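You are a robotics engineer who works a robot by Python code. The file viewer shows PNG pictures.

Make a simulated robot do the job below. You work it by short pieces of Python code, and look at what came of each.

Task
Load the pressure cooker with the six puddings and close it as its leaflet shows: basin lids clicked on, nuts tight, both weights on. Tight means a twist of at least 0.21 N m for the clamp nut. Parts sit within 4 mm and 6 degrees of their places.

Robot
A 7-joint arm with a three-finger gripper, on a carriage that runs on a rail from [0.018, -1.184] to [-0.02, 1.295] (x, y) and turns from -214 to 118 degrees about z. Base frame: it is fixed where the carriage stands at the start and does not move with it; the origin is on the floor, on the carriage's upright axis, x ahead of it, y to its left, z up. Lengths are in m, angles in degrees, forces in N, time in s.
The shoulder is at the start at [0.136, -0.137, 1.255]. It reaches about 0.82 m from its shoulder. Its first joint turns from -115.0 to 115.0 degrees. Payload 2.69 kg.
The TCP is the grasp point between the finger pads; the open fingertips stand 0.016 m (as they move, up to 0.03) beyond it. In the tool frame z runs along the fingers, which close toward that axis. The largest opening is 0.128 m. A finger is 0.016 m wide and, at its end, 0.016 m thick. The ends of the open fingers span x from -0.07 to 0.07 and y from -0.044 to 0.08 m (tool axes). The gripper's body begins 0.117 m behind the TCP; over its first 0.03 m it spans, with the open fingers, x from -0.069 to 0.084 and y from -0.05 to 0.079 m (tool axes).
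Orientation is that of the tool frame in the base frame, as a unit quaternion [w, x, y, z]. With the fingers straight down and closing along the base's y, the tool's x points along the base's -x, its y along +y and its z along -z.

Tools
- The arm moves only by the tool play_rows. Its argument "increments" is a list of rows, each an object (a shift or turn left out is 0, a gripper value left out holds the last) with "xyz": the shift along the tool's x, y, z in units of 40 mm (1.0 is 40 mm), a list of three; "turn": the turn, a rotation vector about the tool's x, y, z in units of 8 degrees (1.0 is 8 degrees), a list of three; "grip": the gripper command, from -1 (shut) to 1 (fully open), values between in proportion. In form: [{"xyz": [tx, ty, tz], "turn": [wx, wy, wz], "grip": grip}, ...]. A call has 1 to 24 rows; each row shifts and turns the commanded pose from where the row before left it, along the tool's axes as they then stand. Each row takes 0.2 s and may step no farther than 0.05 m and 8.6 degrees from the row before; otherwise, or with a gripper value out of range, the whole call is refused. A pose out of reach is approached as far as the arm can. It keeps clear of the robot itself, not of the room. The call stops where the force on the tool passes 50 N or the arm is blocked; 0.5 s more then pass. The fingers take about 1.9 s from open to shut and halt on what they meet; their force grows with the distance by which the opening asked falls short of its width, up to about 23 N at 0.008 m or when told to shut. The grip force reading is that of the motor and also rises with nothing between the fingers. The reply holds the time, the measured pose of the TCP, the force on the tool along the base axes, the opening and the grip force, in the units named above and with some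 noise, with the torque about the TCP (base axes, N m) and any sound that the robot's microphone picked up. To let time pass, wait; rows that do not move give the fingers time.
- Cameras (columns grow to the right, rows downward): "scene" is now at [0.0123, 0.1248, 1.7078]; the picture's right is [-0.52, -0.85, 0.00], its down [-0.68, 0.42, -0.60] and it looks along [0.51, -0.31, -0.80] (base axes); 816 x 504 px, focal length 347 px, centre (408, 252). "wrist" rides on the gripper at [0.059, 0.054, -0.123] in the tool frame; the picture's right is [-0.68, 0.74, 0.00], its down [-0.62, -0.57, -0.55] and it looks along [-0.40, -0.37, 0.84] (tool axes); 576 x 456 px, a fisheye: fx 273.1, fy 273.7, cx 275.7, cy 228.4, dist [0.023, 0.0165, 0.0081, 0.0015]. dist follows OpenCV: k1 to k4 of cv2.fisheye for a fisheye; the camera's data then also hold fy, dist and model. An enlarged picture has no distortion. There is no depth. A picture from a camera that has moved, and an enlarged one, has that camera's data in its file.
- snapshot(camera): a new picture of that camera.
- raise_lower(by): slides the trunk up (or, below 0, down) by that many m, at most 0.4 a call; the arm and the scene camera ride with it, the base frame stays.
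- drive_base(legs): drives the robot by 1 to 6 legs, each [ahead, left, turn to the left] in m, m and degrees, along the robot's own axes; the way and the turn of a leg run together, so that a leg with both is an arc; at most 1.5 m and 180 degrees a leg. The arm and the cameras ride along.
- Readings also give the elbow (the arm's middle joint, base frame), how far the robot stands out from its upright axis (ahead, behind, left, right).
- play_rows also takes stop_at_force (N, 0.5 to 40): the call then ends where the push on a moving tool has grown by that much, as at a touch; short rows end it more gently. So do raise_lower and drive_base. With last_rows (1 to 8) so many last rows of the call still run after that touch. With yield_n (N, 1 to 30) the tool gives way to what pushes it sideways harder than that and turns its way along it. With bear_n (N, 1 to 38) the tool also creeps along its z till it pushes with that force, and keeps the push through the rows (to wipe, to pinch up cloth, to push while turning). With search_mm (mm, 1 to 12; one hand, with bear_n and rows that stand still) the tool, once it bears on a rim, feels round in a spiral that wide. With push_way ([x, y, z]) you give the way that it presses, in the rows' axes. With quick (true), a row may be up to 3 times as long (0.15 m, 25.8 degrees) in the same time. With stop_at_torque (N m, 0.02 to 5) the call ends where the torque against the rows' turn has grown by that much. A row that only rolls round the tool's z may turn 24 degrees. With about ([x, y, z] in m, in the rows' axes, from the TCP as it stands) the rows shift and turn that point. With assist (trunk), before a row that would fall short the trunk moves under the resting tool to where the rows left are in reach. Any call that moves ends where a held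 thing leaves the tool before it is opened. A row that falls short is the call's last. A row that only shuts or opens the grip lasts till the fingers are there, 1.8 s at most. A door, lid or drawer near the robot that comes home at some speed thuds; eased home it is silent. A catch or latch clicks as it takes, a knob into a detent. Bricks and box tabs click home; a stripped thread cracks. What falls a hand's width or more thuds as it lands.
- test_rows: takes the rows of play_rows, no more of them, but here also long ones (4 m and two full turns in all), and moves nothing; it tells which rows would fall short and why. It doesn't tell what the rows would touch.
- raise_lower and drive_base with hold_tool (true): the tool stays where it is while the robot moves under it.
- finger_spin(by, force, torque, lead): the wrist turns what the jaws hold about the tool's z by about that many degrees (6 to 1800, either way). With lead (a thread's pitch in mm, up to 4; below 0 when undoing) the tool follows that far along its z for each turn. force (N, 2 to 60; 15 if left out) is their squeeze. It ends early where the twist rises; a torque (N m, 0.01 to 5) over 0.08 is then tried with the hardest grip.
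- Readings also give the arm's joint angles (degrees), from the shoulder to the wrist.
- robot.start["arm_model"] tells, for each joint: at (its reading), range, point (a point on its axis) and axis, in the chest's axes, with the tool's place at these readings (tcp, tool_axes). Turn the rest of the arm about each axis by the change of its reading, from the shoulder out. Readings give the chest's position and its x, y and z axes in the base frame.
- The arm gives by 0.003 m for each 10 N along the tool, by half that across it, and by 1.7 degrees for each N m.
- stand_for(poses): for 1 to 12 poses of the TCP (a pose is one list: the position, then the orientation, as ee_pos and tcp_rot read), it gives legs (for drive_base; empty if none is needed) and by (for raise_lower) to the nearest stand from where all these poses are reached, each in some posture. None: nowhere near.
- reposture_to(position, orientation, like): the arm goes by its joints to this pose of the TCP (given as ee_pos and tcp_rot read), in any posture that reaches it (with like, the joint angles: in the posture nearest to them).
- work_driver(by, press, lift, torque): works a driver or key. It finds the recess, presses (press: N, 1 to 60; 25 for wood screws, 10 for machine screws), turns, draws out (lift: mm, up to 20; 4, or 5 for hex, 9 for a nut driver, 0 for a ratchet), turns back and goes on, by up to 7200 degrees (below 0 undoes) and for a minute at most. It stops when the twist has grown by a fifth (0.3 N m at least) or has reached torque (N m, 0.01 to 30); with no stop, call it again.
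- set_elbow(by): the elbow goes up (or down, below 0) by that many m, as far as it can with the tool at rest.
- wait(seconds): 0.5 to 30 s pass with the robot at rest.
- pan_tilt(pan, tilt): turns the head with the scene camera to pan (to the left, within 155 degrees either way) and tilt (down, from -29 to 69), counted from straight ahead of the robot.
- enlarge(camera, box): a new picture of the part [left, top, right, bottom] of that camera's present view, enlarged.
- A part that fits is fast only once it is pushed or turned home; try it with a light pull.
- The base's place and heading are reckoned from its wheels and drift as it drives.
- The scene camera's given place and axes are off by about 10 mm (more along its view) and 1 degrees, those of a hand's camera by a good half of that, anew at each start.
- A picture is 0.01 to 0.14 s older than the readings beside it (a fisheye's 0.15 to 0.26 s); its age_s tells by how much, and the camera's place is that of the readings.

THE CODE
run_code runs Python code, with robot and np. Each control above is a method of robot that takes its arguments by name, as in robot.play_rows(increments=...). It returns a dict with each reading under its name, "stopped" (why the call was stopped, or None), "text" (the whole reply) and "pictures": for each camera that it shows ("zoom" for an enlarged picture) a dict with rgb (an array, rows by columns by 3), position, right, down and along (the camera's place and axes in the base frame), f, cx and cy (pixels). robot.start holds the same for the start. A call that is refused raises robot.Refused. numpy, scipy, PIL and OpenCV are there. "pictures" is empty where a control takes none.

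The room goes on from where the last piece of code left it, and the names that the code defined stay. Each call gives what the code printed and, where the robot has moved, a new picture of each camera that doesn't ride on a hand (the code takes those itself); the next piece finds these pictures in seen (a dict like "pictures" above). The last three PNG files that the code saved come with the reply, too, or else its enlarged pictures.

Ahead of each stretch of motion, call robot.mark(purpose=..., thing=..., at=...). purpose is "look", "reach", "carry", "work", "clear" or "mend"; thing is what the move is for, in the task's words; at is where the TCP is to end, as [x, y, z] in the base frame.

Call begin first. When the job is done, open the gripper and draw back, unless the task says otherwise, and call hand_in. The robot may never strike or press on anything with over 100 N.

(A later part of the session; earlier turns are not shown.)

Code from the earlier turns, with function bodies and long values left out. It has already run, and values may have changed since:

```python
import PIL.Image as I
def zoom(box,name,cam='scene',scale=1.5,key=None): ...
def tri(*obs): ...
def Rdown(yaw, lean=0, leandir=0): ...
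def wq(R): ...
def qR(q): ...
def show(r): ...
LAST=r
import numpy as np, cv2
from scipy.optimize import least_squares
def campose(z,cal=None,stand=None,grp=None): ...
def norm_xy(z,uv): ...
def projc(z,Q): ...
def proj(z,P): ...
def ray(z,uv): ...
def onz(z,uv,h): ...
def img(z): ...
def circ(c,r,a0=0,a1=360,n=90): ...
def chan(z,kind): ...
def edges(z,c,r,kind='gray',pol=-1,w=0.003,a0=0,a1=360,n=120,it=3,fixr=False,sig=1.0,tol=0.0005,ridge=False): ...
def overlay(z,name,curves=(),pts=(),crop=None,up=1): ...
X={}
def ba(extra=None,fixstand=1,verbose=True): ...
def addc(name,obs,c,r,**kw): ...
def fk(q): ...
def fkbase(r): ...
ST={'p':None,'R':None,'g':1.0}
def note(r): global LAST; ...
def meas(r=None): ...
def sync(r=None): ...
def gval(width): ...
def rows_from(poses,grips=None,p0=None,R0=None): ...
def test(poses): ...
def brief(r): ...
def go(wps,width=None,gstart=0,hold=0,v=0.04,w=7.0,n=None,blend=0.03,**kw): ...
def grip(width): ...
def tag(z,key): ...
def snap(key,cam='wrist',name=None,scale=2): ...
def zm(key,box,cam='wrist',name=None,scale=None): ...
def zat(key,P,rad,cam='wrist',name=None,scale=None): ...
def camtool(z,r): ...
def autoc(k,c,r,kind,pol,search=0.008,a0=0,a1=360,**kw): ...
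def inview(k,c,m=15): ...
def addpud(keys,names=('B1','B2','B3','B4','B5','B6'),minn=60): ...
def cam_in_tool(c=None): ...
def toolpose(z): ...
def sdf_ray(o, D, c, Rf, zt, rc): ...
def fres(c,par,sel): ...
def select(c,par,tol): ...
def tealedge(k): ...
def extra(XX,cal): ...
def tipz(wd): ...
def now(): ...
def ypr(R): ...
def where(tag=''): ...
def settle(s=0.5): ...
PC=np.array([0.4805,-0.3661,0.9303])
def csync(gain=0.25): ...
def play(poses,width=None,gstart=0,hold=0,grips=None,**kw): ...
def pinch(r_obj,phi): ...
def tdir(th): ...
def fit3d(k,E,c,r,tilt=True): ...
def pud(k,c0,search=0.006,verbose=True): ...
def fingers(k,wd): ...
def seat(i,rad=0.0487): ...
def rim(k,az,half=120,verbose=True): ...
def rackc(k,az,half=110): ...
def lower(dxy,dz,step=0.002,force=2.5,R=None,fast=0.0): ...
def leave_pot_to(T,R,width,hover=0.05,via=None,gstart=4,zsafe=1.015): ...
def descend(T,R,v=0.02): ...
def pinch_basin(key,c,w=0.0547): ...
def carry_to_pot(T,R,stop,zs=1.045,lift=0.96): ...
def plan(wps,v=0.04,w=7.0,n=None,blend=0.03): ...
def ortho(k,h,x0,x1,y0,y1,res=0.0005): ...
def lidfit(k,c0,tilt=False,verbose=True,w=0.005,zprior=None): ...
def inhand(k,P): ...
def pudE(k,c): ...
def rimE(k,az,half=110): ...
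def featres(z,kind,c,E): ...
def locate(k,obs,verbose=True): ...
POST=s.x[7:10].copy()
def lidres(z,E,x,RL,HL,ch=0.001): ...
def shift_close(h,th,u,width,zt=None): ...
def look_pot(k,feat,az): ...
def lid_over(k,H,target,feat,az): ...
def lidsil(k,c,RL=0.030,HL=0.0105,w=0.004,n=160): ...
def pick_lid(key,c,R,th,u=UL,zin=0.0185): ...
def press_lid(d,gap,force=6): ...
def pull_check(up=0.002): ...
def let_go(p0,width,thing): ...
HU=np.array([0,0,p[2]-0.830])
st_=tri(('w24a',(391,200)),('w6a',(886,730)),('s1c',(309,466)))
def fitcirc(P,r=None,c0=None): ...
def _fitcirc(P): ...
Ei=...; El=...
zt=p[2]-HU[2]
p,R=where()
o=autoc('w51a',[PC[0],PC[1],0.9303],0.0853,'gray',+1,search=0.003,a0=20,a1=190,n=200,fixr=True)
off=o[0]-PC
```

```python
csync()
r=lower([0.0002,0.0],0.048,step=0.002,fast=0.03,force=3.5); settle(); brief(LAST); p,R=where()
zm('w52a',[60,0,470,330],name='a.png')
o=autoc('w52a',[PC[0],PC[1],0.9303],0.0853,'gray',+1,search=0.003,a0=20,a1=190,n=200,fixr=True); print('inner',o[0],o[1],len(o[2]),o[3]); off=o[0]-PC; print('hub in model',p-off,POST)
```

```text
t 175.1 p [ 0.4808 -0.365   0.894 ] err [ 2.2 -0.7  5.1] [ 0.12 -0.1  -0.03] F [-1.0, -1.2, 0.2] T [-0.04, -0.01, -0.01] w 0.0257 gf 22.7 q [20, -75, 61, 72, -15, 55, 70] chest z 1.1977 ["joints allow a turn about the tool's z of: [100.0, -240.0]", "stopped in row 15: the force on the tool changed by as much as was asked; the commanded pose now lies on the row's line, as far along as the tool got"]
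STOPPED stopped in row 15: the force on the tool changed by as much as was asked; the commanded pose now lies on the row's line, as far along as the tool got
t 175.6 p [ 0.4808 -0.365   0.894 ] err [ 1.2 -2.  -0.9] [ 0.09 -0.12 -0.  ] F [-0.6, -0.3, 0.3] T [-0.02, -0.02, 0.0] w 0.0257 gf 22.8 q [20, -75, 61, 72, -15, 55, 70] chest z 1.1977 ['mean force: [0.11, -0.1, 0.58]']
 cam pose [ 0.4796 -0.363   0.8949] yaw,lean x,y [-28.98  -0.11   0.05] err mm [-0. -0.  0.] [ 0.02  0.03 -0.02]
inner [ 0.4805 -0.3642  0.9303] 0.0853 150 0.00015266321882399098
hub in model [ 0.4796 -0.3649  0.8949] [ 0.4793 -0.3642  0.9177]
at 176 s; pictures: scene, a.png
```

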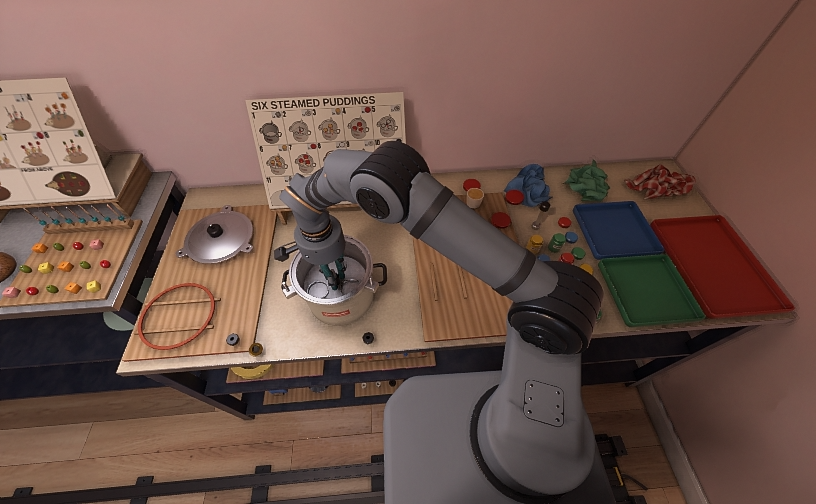

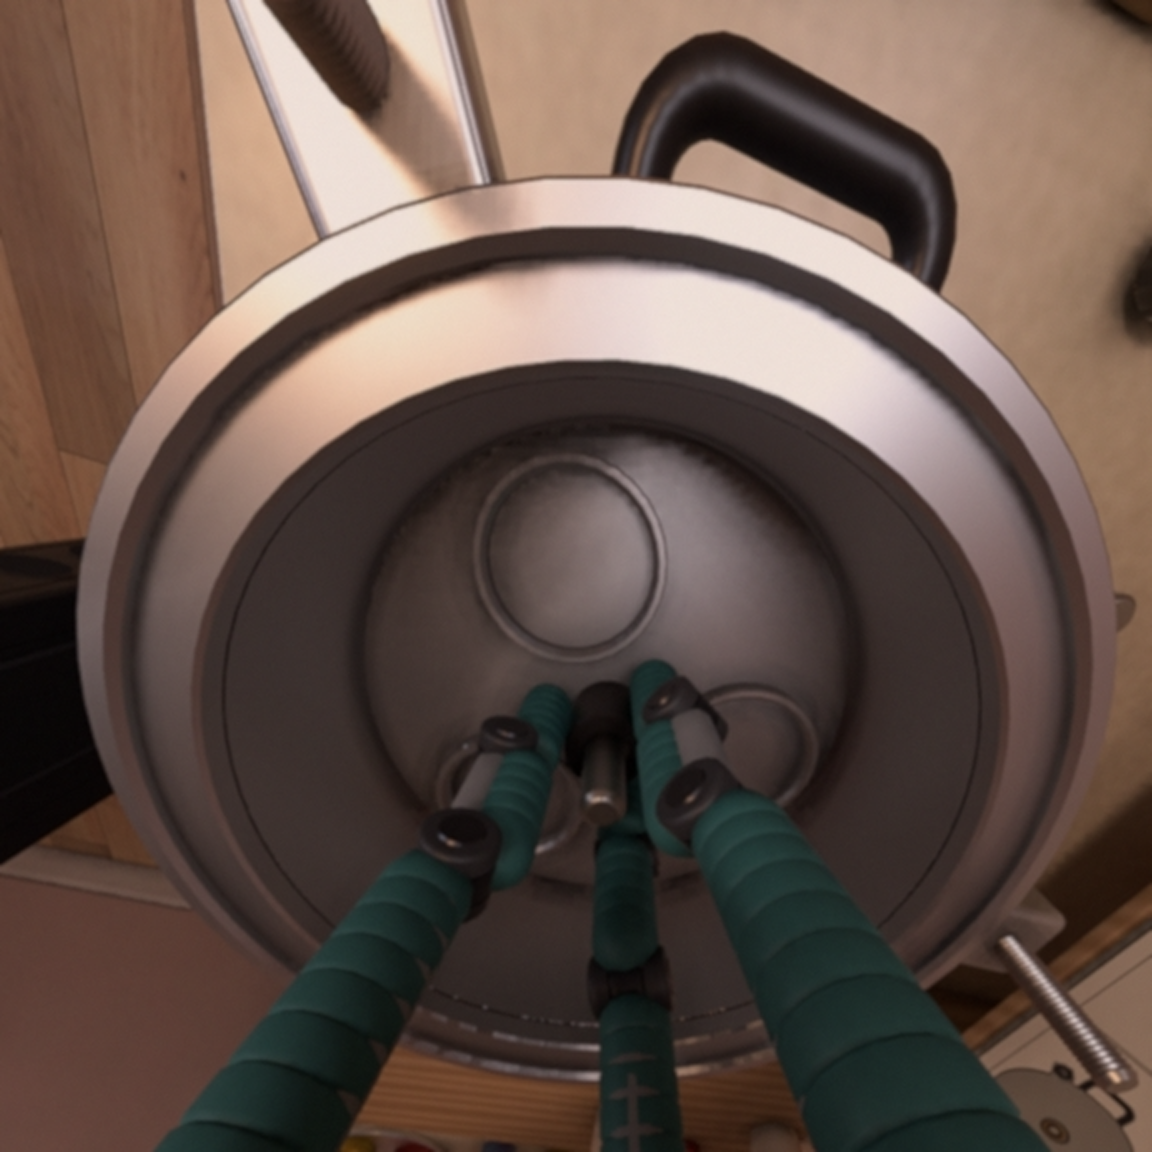

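```python
robot.mark(purpose='clear',thing='upper rack',at=[0.4796,-0.364,1.015])
grip(0.045); settle()
zm('w53a',[100,40,440,330])
print('wall',onz('w2b',np.array([[100,902],[560,903],[740,903]]),0.780),onz('s1a',np.array([[130,97],[900,52]]),0.780))
print('board far',onz('w2b',np.array([[217,754],[700,759]]),0.7917))
for n,ks in [('L1',['s0b','w3b','s2a']),('L2',['s1a','s0b','w2b','s2a','w3b']),('L3',['s1a','s0b','s2a'])]:
    for k in ks:
        try: lidfit(k,X[n][:3],zprior=0.791 if n!='L3' else 0.8028)
        except Exception as e: print(n,k,e)
print('leaflet TR',tri(('s1d',(1134,17)),('s0',(444.2,93.5))),'BR',X['leafBR'])
I.fromarray(img('w3b')).save('a.png')
I.fromarray(ortho('s1a',0.785,0.66,0.97,-1.06,-0.55,0.0004)).save('b.png')
```

```text
t 176.4 p [ 0.4804 -0.3648  0.8942] err [ 0.8 -1.8 -0.7] [ 0.09 -0.12 -0.  ] F [-0.4, 0.2, 0.3] T [0.0, 0.0, 0.03] w 0.0453 gf 0.0 q [19, -75, 61, 72, -15, 55, 70] chest z 1.1977 ['mean force: [0.56, -0.06, 0.27]', "joints allow a turn about the tool's z of: [100.0, -240.0]"]
wall [[ 0.9685 -0.954   0.78  ]
 [ 0.9642 -0.7222  0.78  ]
 [ 0.9621 -0.6312  0.78  ]] [[ 0.9563 -0.5864  0.78  ]
 [ 0.9595 -0.9024  0.78  ]]
board far [[ 0.8349 -0.8945  0.7917]
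 [ 0.8333 -0.6822  0.7917]]
s0b lid [ 0.8806 -0.8016  0.791 ] tilt [ 0. -0.] 145 med 0.122
w3b lid [ 0.8797 -0.8004  0.7917] tilt [-0. -0.] 156 med 0.084
s2a lid [ 0.8808 -0.8005  0.791 ] tilt [ 0. -0.] 112 med 0.121
s1a lid [ 0.8148 -0.9348  0.791 ] tilt [-0.  0.] 75 med 0.149
s0b lid [ 0.8517 -0.9854  0.7469] tilt [-0.  0.] 75 med 0.324
w2b lid [ 0.8015 -0.9331  0.8039] tilt [-0.  0.] 139 med 0.474
s2a lid [ 0.8149 -0.9349  0.791 ] tilt [-0.  0.] 71 med 0.264
w3b lid [ 0.8138 -0.9356  0.791 ] tilt [0. 0.] 16 med 0.102
s1a lid [ 0.7094 -0.8629  0.8028] tilt [ 0. -0.] 160 med 0.071
s0b lid [ 0.7096 -0.8643  0.8028] tilt [ 0. -0.] 159 med 0.136
s2a lid [ 0.7097 -0.863   0.8028] tilt [0. 0.] 160 med 0.166
leaflet TR (array([ 0.9041, -0.5694,  1.1232]), array([0.0016, 0.0016])) BR [ 0.7547 -0.5721  0.864 ]
at 177 s; pictures: scene, a.png, b.png
```

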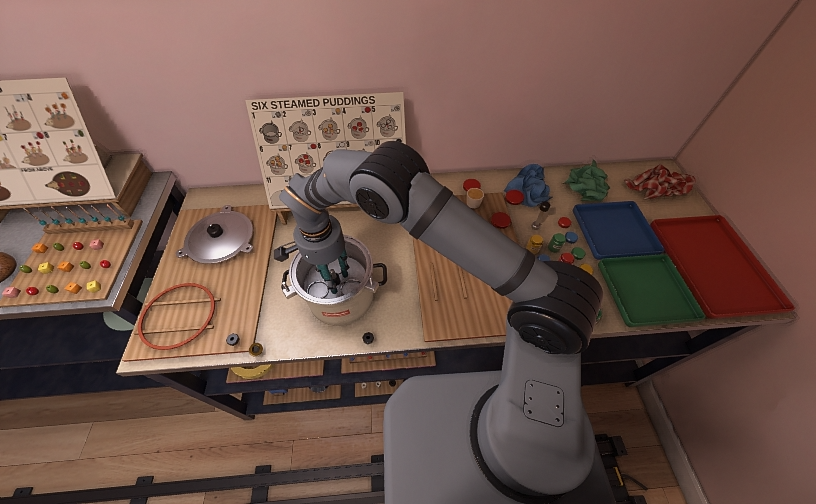

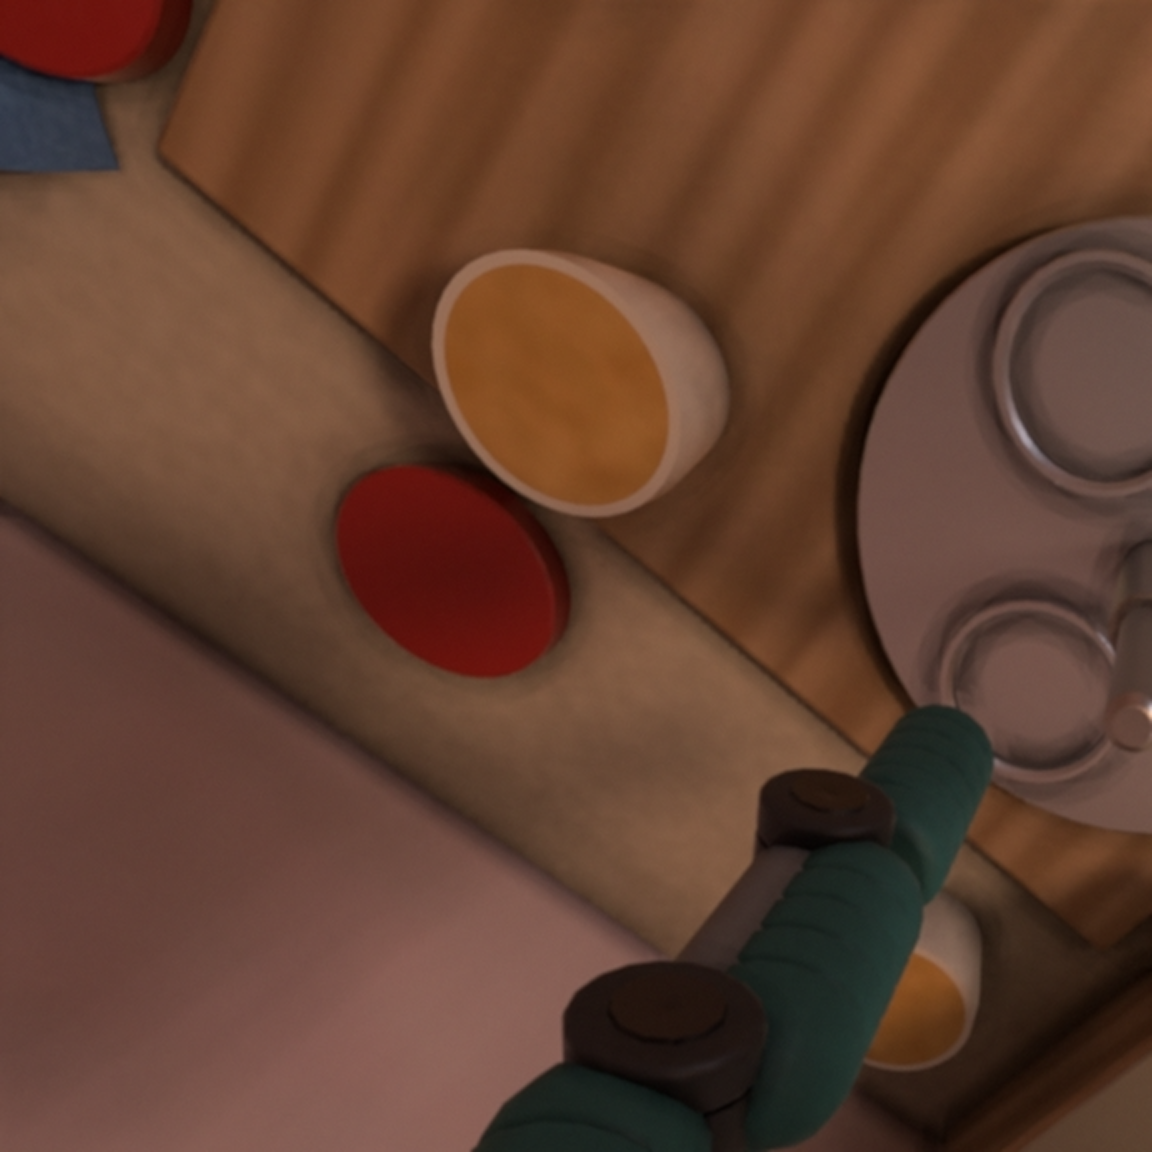

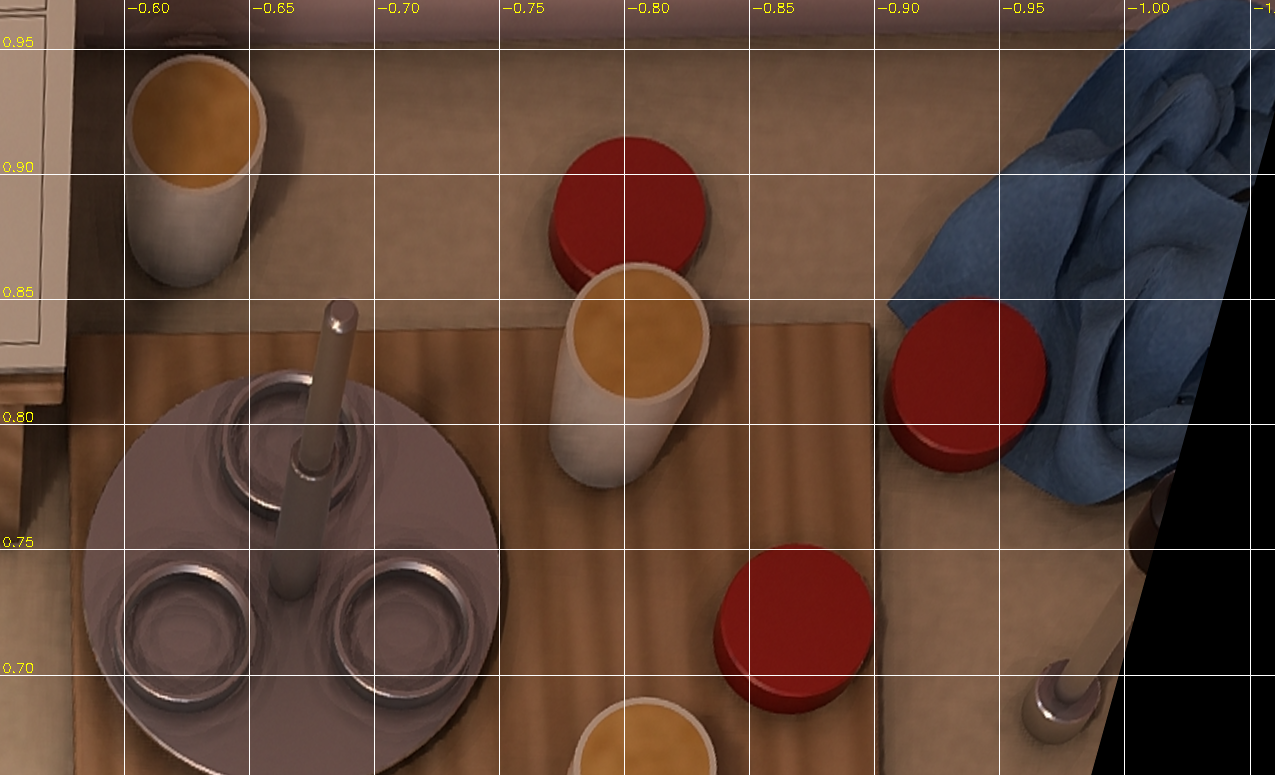

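```python
E=rimE('w53a',106,95); locate('w53a',[('rim',PC,E)])
UP=0.8626
o=autoc('w53a',[POST[0],POST[1],0.8876],0.0128,'gray',+1,search=0.003,a0=180,a1=400); print('hub',o[0],o[1],len(o[2]),o[3])
UK=np.array([0.4796,-0.3646]); UAZ=1.0
def useat(i,rad=0.0487): return UK+rad*tdir(UAZ+120*i)[:2]
overlay('w53a','b.png',curves=[circ(np.r_[useat(i),UP+0.006],rr) for i in range(3) for rr in (0.0237,0.0272)]+[circ(np.r_[UK,UP],0.0812,n=200),circ(POST,0.004,n=20)])
u0=0.0295
R1=Rdown(-29); T=X['B3'][:3]-R1.apply(tdir(30)*u0); T[2]=0.840+0.016
robot.mark(purpose='reach',thing='basin',at=T.tolist())
leave_pot_to(T,R1,0.078)
settle(); where()
zat('w54a',X['B3'],0.06,name='a.png'); o=pud('w54a',X['B3'])
zat('w54b',[0.80,-0.93,0.79],0.09,name='c.png')
```

```text
w53a pose fix [-0. -0.  0.] [ 0.4 -1.5 -0.8] res [('rim', 149, 0.02)]
hub [ 0.4795 -0.3642  0.8876] 0.012715080790859435 81 8.555617957752698e-05
18 every row is in reach
t 180.9 p [ 0.6435 -0.8213  0.904 ] err [ 3.2 -4.4 -2. ] [ 0.28  0.16 -0.07] F [-0.3, -0.5, -0.2] T [-0.02, 0.01, -0.01] w 0.0785 gf 0.0 q [47, -45, 60, 71, -15, 58, 12] chest z 1.1964 ["joints allow a turn about the tool's z of: [160.0, -180.0]"]
 cam pose [ 0.6425 -0.8185  0.9037] yaw,lean x,y [-28.99  -0.04   0.18] err mm [ 2.1 -1.6 -2.3] [0.18 0.04 0.01]
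w54a level [ 0.6255 -0.7909  0.8397] 24.09 120 | sized [ 0.6255 -0.7909  0.8396] 0.01 | free [ 0.6255 -0.7909  0.8396] [0. 0.] 0.01 | in hand [0.028  0.0158 0.0642]
at 181 s; pictures: scene, b.png, a.png, c.png
```

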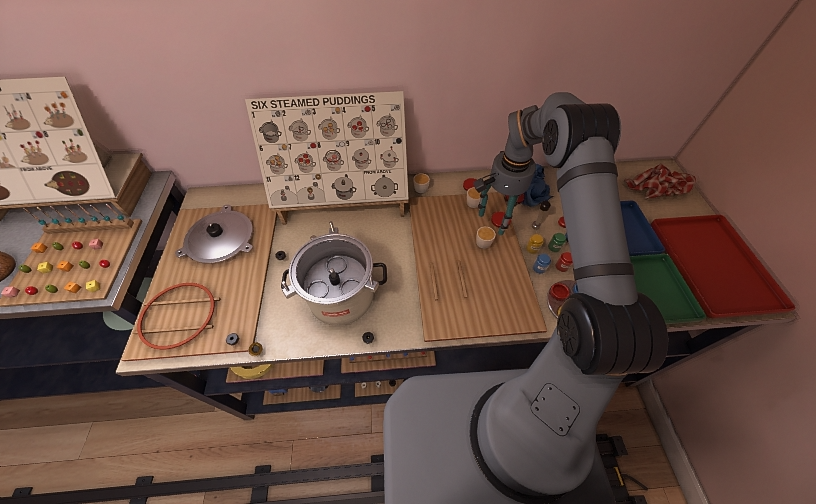

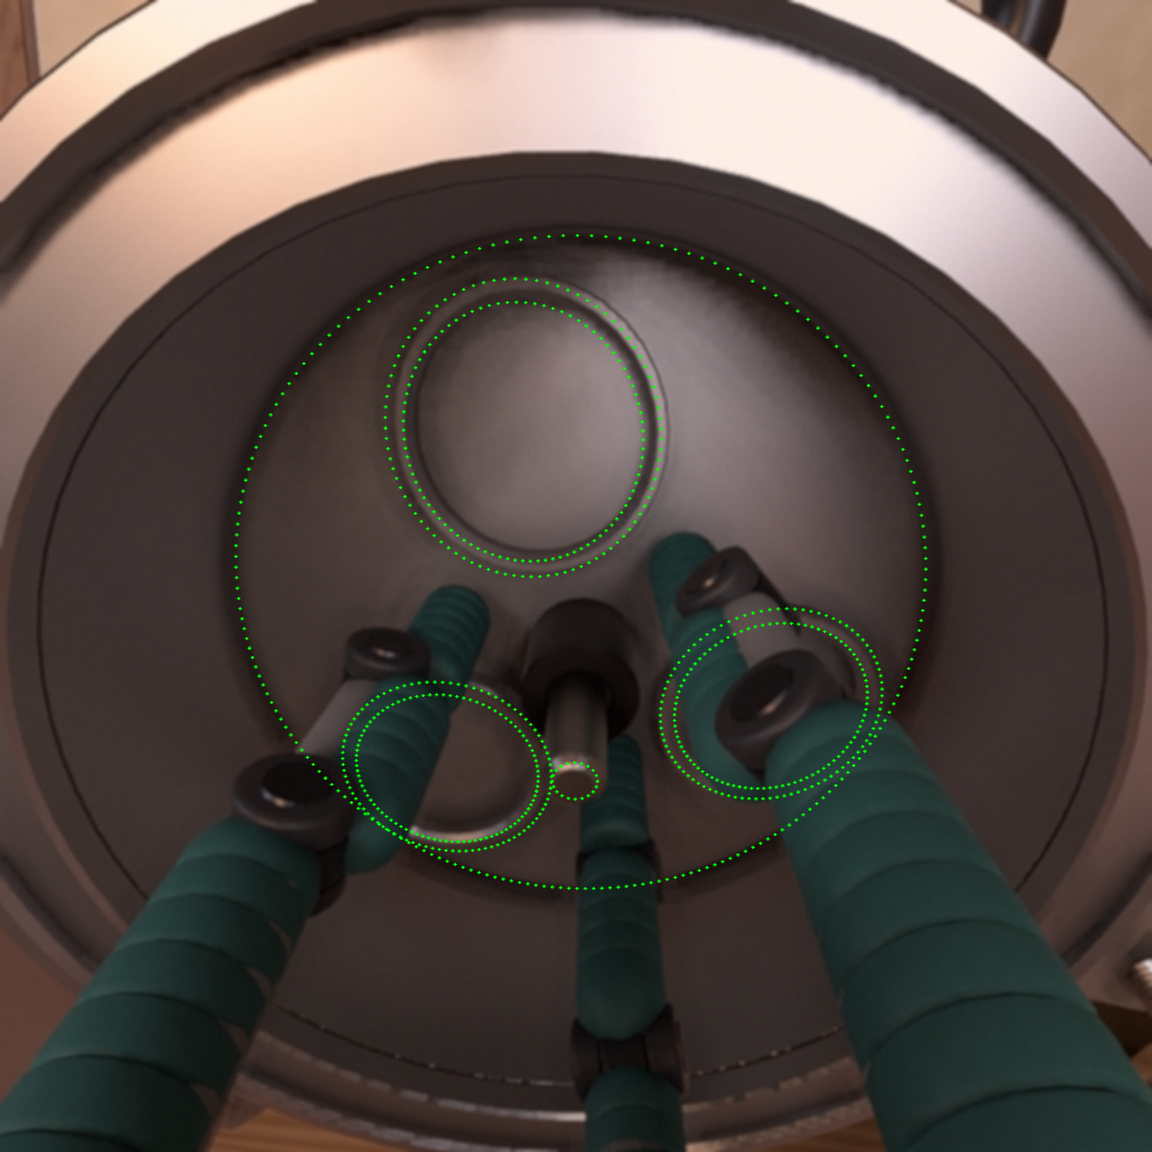

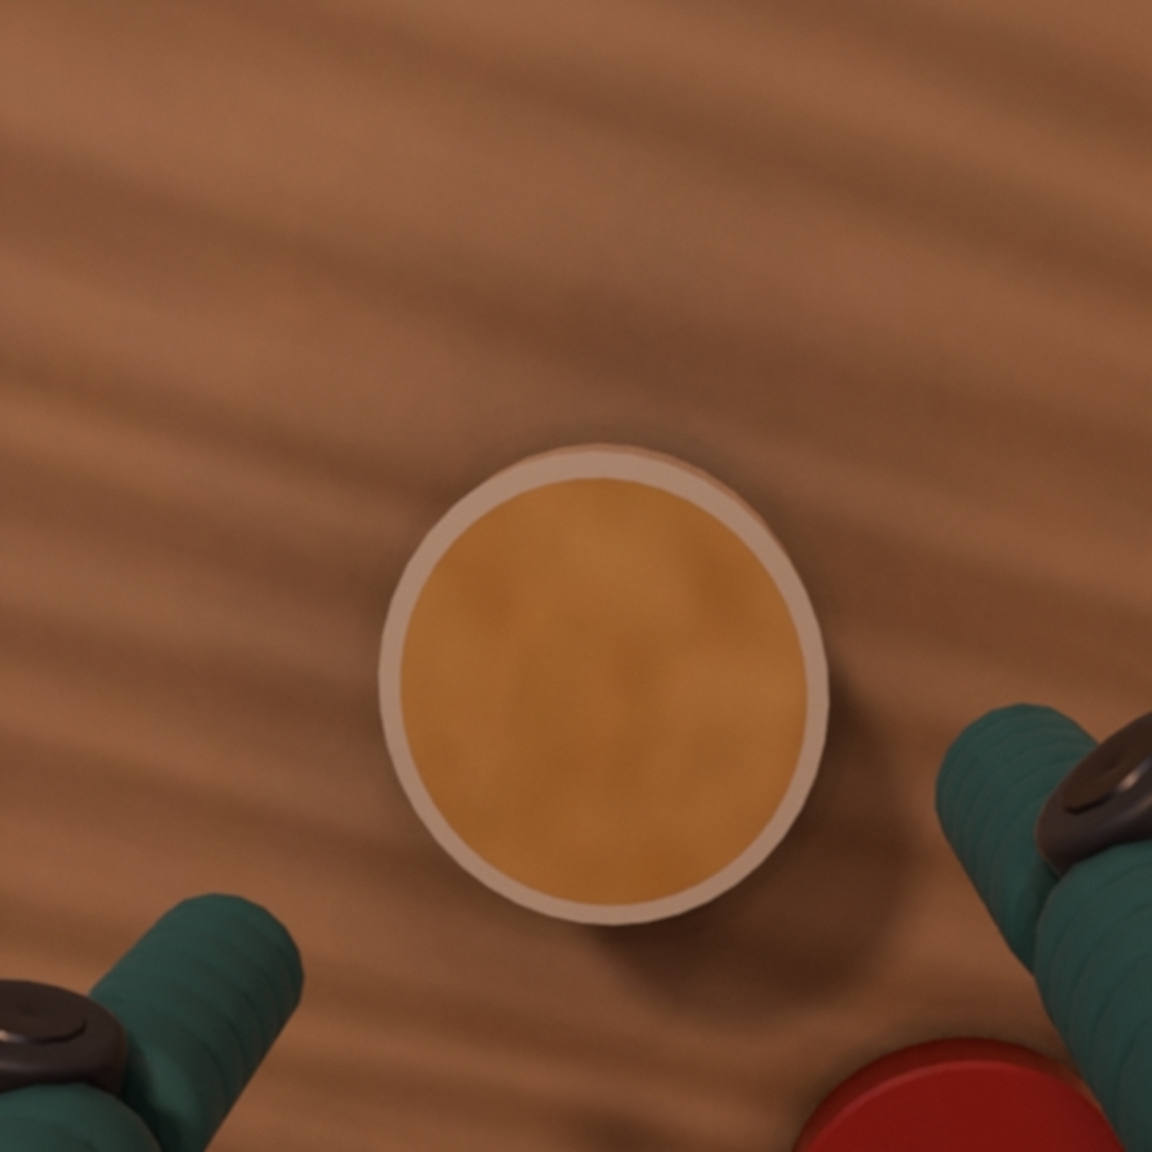

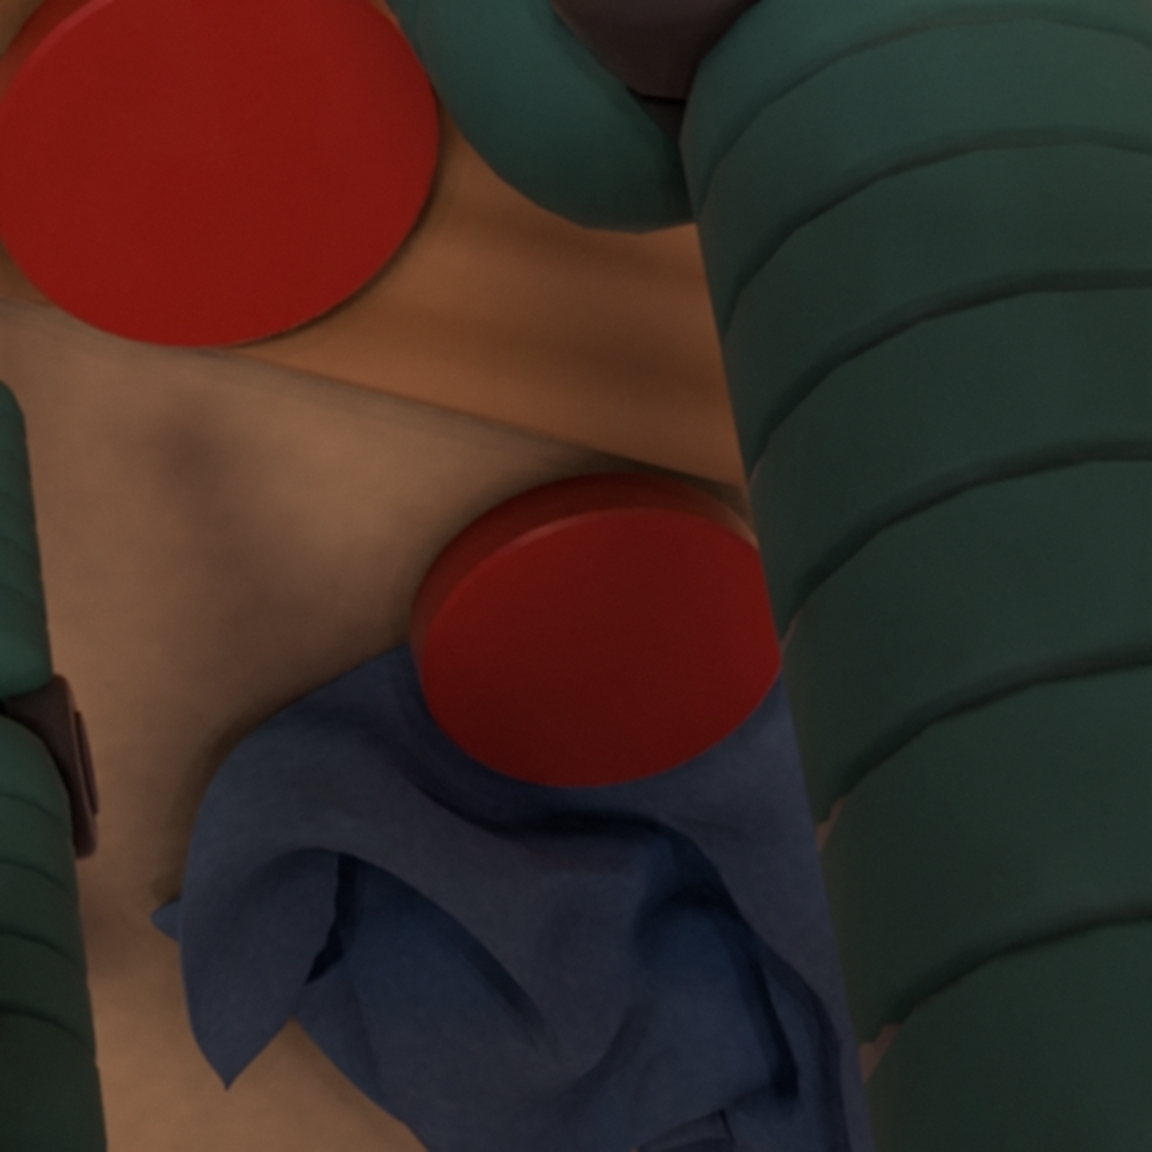

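```python
P=onz('w53a',np.array([[394,425],[669,425],[523,280],[535,573]]),UP+0.005); cs=np.r_[P[:,:2].mean(0)]; print(cs,np.linalg.norm(cs-UK),np.degrees(np.arctan2(*(cs-UK)[::-1])))
oo=autoc('w53a',np.r_[cs,UP+0.005],0.0272,'gray',-1,search=0.001); print(oo[0],oo[1],len(oo[2]),oo[3],np.degrees(np.arctan2(*(oo[0][:2]-UK)[::-1])))
UAZ=-0.6
T=np.r_[o[1][:2],0]-R1.apply(tdir(30)*u0); T[2]=0.8398+0.016
descend(T,R1)
H=pinch_basin('w55a',X['B3'],w=0.054); print('u',H@tdir(30),'third',H@tdir(30)+LAST['grip_width']/2+0.008)
R2=Rdown(-25)
T=np.r_[useat(1),0.910]-R2.apply(H)
robot.mark(purpose='carry',thing='basin',at=T.tolist())
p,R=carry_to_pot(T,R2,T[2]+0.03)
zm('w56a',[100,40,440,330],name='a.png')
E=rimE('w56a',110,95); locate('w56a',[('rim',PC,E)])
o=pud('w56a',p+R.apply(H)); print(useat(1)-o[1][:2])
overlay('w56a','a.png',curves=[circ(np.r_[useat(i),UP+0.006],rr) for i in range(3) for rr in (0.0237,0.0272)]+[circ(POST,0.004,n=20)]);
```

```text
[ 0.4553 -0.3209] 0.05002750180164156 119.017592901564
[ 0.4557 -0.3219  0.8676] 0.026907719058878038 120 4.392308997043341e-05 119.25669587525854
t 182.6 p [ 0.6419 -0.8172  0.8568] err [ 1.2 -1.   1. ] [ 0.14  0.08 -0.07] F [0.8, -0.6, -0.2] T [-0.02, -0.04, 0.01] w 0.0785 gf 0.0 q [47, -46, 66, 71, -13, 51, 14] chest z 1.1964 ["joints allow a turn about the tool's z of: [160.0, -180.0]"]
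t 183.8 p [ 0.6418 -0.817   0.8571] err [ 1.1 -0.8  1.3] [ 0.14  0.08 -0.07] F [-0.6, -0.3, 0.2] T [0.01, -0.02, 0.0] w 0.0612 gf 17.5 q [47, -46, 66, 71, -13, 51, 14] chest z 1.1963 ['mean force: [-0.1, 0.35, 0.05]', "joints allow a turn about the tool's z of: [160.0, -180.0]"]
w55a level [ 0.625  -0.7913  0.8397] 24.27 120 | sized [ 0.625  -0.791   0.8407] 0.015 | free [ 0.625  -0.791   0.8407] [ 0.1 -0. ] 0.016 | in hand [0.0241 0.0139 0.0174]
H [0.0241 0.0139 0.0174] gf 17.9 w 0.0612
u 0.0278628049352407 third 0.0664628049352407
21 every row is in reach
t 189.0 p [ 0.4711 -0.3474  0.9567] err [-0.6 -2.4 -0.7] [ 0.06 -0.25  0.04] F [-0.2, -0.2, -1.3] T [0.0, 0.0, -0.02] w 0.0612 gf 17.8 q [17, -74, 54, 71, -18, 65, 65] chest z 1.1988 ["joints allow a turn about the tool's z of: [110.0, -230.0]"]
 cam pose [ 0.4719 -0.3466  0.9567] yaw,lean x,y [-25.07   0.11   0.08] err mm [ 0.2 -1.6 -0.7] [ 0.08 -0.11 -0.07]
w56a pose fix [-0.    0.   -0.01] [-1.1 -0.6 -0.7] res [('rim', 159, 0.03)]
w56a level [ 0.4548 -0.324   0.9393] 23.9 120 | sized [ 0.4548 -0.3244  0.9381] 0.015 | free [ 0.4548 -0.3244  0.9381] [0.1 0.1] 0.016 | in hand [0.0241 0.0139 0.0179]
[0.0009 0.0022]
at 189 s; pictures: scene, a.png
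```

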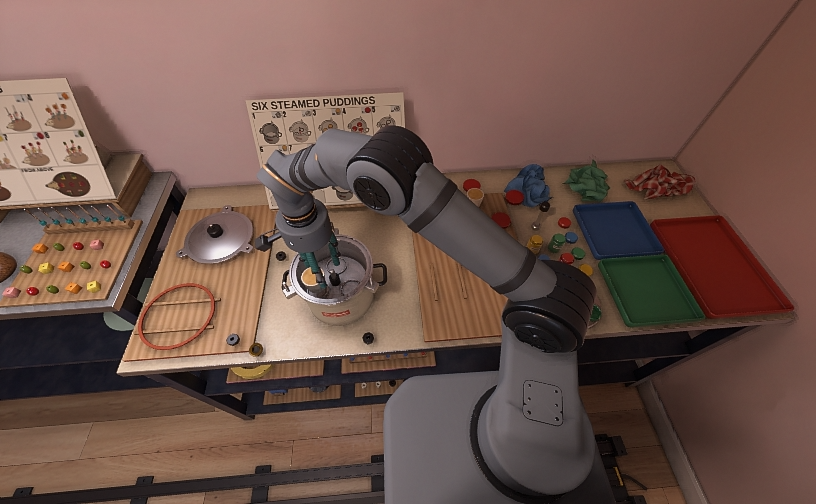

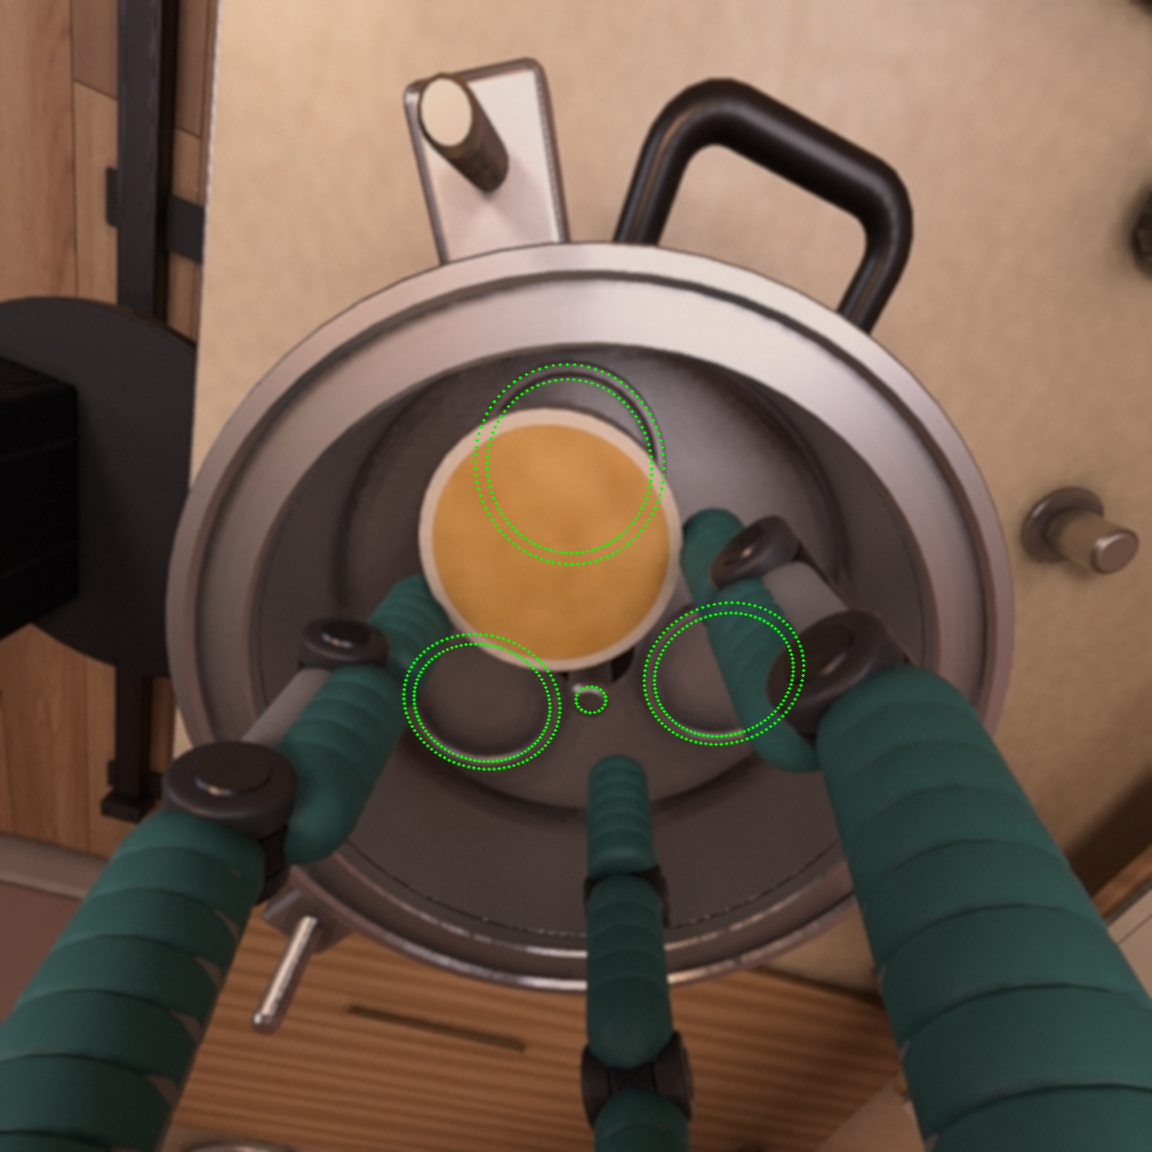

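```python
csync(); d=np.array([0.4556,-0.3227])-o[1][:2]
r=lower(d,0.033,fast=0.02,force=1.8,step=0.0015); settle(); brief(LAST); p,R=where()
zm('w57a',[100,40,440,330])
E=rimE('w57a',110,95); locate('w57a',[('rim',PC,E)])
o=pud('w57a',p+R.apply(H)); print(useat(1)-o[1][:2])
overlay('w57a','a.png',curves=[circ(np.r_[useat(i),UP+0.006],rr) for i in range(3) for rr in (0.0237,0.0272)]+[circ(POST,0.004,n=20)]);
```

```text
t 192.7 p [ 0.4739 -0.3447  0.9259] err [1.2 0.2 2.2] [-0.05 -0.09  0.06] F [-0.7, -0.6, 0.5] T [-0.03, -0.01, -0.02] w 0.0612 gf 17.9 q [17, -74, 58, 70, -16, 60, 66] chest z 1.1987 ["joints allow a turn about the tool's z of: [110.0, -240.0]", "stopped in row 13: the force on the tool changed by as much as was asked; the commanded pose now lies on the row's line, as far along as the tool got"]
STOPPED stopped in row 13: the force on the tool changed by as much as was asked; the commanded pose now lies on the row's line, as far along as the tool got
t 193.2 p [ 0.4739 -0.3447  0.9259] err [ 2.9 -0.9  1.1] [-0.05 -0.08  0.06] F [-0.5, -0.8, 0.5] T [-0.02, -0.01, 0.02] w 0.0612 gf 17.7 q [17, -74, 58, 70, -16, 60, 66] chest z 1.1987 ['mean force: [-0.01, -0.3, -0.15]']
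 cam pose [ 0.471  -0.3438  0.9248] yaw,lean x,y [-25.01   0.03   0.02] err mm [-0. -0.  0.] [-0.01  0.    0.01]
w57a pose fix [-0. -0.  0.] [ 0.5 -1.1  0.1] res [('rim', 155, 0.02)]
w57a level [ 0.4555 -0.322   0.9074] 24.05 120 | sized [ 0.4555 -0.3221  0.9071] 0.021 | free [ 0.4555 -0.3221  0.9071] [0.  0.1] 0.022 | in hand [0.0241 0.0139 0.0178]
[ 0.0002 -0.0001]
at 193 s; pictures: scene, a.png
```

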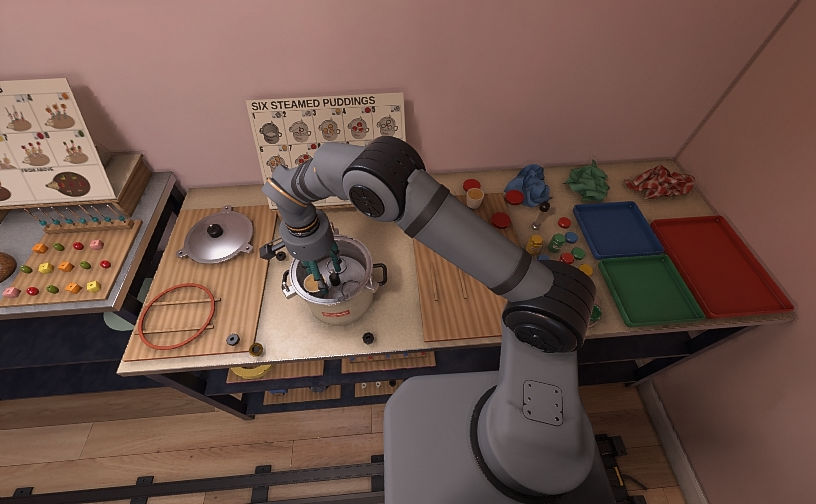

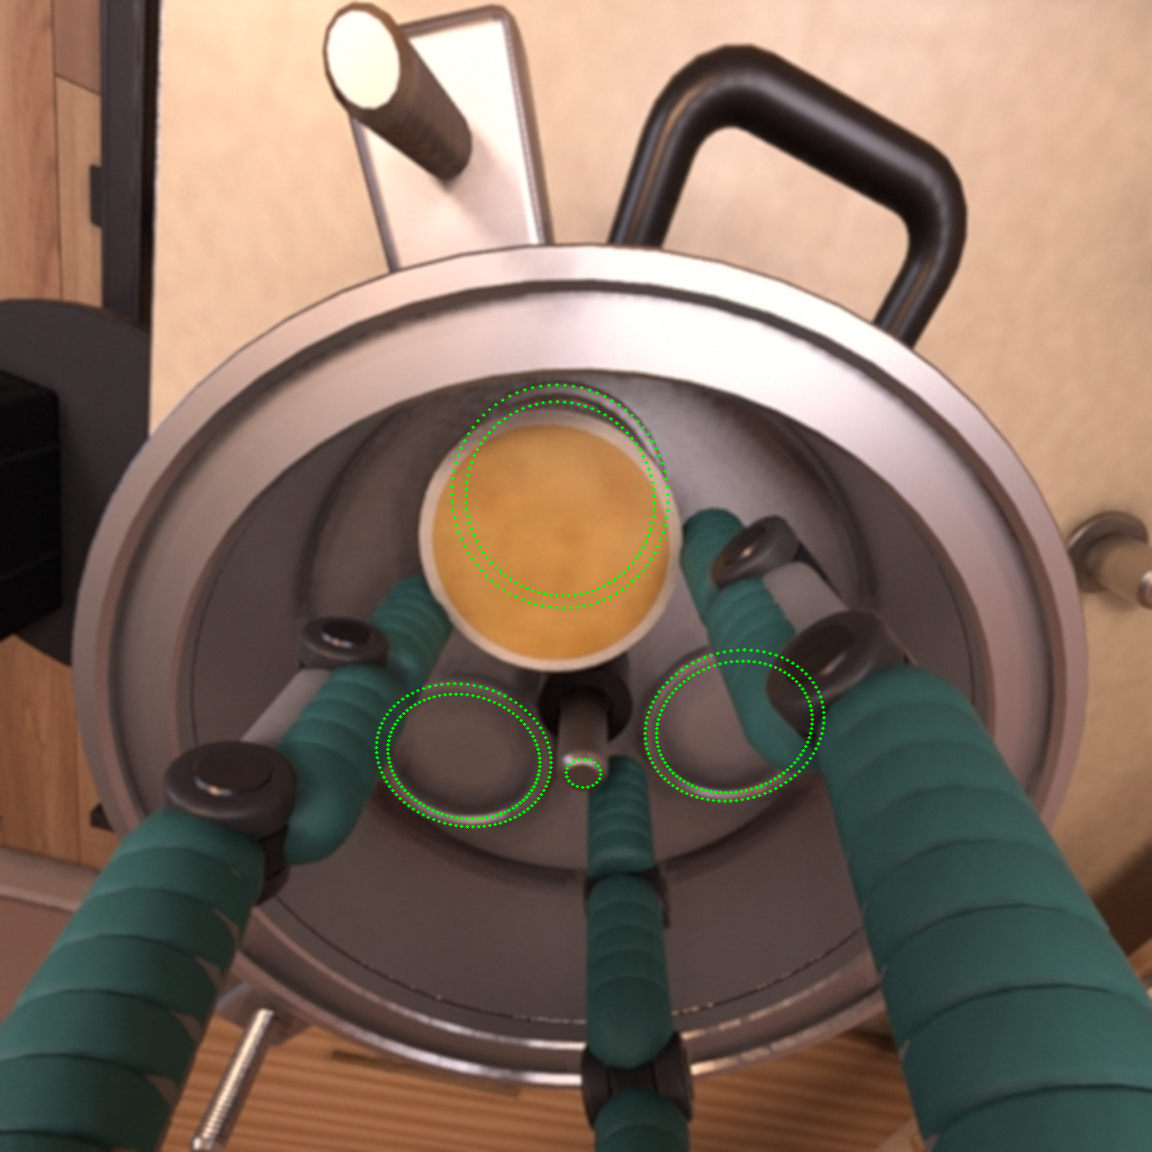

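```python
robot.mark(purpose='clear',thing='basin',at=[0.471,-0.344,1.015])
grip(0.074); settle()
zm('w58a',[100,40,440,330])
csync()
def try_pose(T,R,hover=0.05):
    p0=ST['p']; a=R.apply([0,0,-1])
    poses=[(np.r_[p0[:2],1.015],ST['R']),(np.array([0.6,-0.6,1.015]),R),(T+[0,0,hover],R),(T,R)]
    return robot.test_rows(increments=rows_from(poses))['text']
for lean in [4,6,8,10,12]:
    R=Rdown(-37,lean,-7); T=X['B2'][:3]-R.apply(tdir(150)*0.029+[0,0,0.019]); wc_=T-R.apply([0,0,0.28])
    print(lean,T,'wrist dist',np.linalg.norm(wc_[:2]-[0.0705,-0.6942]).round(4),wc_[2].round(3),try_pose(T,R))
```

```text
t 193.7 p [ 0.4739 -0.3446  0.9259] err [ 2.9 -0.8  1.1] [-0.05 -0.08  0.06] F [-0.2, -0.3, -0.4] T [0.01, 0.0, -0.01] w 0.0741 gf 0.0 q [17, -74, 58, 70, -16, 60, 66] chest z 1.1987 ['mean force: [0.14, -0.19, 0.04]', "joints allow a turn about the tool's z of: [110.0, -240.0]"]
4 [ 0.7589 -0.7853  0.8566] wrist dist 0.6748 1.136 every row is in reach
6 [ 0.7583 -0.7852  0.8556] wrist dist 0.6645 1.134 every row is in reach
8 [ 0.7578 -0.7851  0.8545] wrist dist 0.6543 1.132 every row is in reach
10 [ 0.7573 -0.7851  0.8534] wrist dist 0.6441 1.129 every row is in reach
12 [ 0.7568 -0.785   0.8522] wrist dist 0.6341 1.126 every row is in reach
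at 194 s; pictures: scene, 451_zoom.png
```

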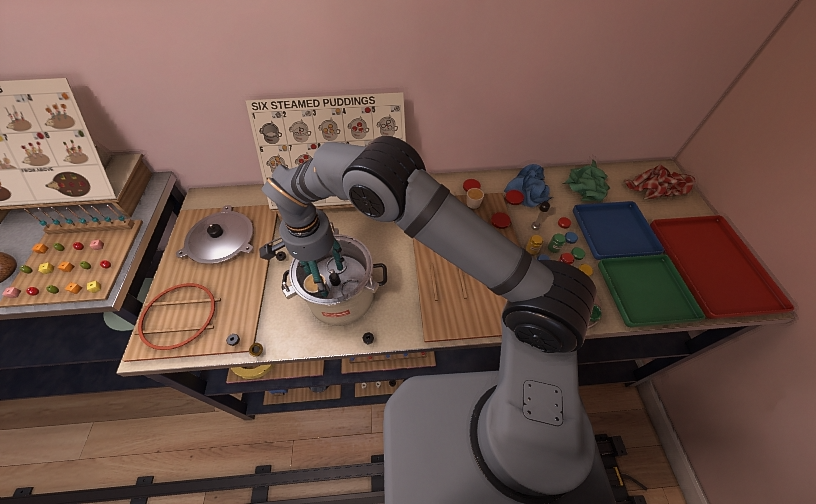

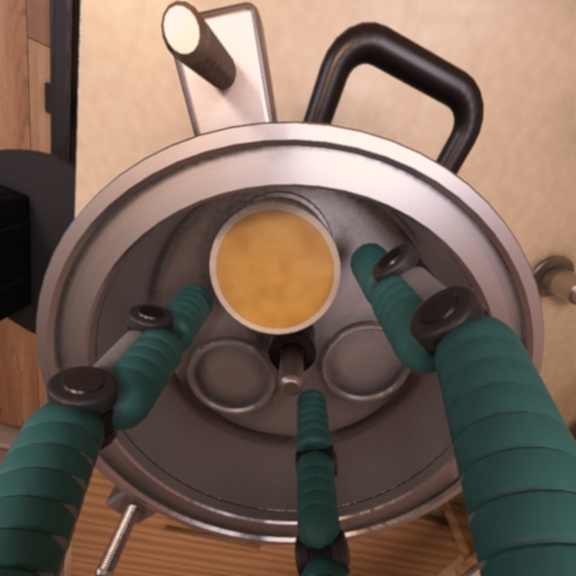

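```python
E=rimE('w58a',110,95); locate('w58a',[('rim',PC,E)]); o=pud('w58a',np.r_[useat(1),0.9075])
R1=Rdown(-37,6,-7); HT=tdir(150)*0.029+[0,0,0.019]; T=X['B2'][:3]-R1.apply(HT)
robot.mark(purpose='reach',thing='basin',at=T.tolist())
leave_pot_to(T,R1,0.078,hover=0.045,via=[0.58,-0.55,1.015])
settle(); where()
zat('w59a',X['B2'],0.06,name='a.png'); o=pud('w59a',X['B2'])
zat('w59b',[0.81,-0.93,0.79],0.08,name='b.png');
```

```text
w58a pose fix [-0. -0.  0.] [ 0.4 -1.1  0.3] res [('rim', 141, 0.03)]
w58a level [ 0.4551 -0.3214  0.9075] 24.02 120 | sized [ 0.4551 -0.3215  0.907 ] 0.074 | free [ 0.4551 -0.3216  0.9064] [-1.1  1.4] 0.02 | in hand [0.0247 0.0142 0.0186]
18 every row is in reach
t 198.3 p [ 0.7605 -0.7876  0.9036] err [ 2.2 -2.4  3. ] [-0.09 -0.06  0.23] F [-1.0, 0.6, -0.3] T [0.01, 0.02, 0.0] w 0.0782 gf 0.0 q [22, -19, 76, 37, -21, 72, 14] chest z 1.2007 ["joints allow a turn about the tool's z of: [160.0, -180.0]"]
 cam pose [ 0.7597 -0.784   0.9028] yaw,lean x,y [-36.78   6.15  -0.89] err mm [1.4 1.2 2.3] [-0.16 -0.2   0.07]
w59a level [ 0.7891 -0.7879  0.8397] 24.2 114 | sized [ 0.7888 -0.7876  0.8405] 0.017 | free [ 0.7889 -0.7877  0.8403] [-0.1  0.1] 0.018 | in hand [-0.0195  0.0113  0.0653]
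at 199 s; pictures: scene, a.png, b.png
```

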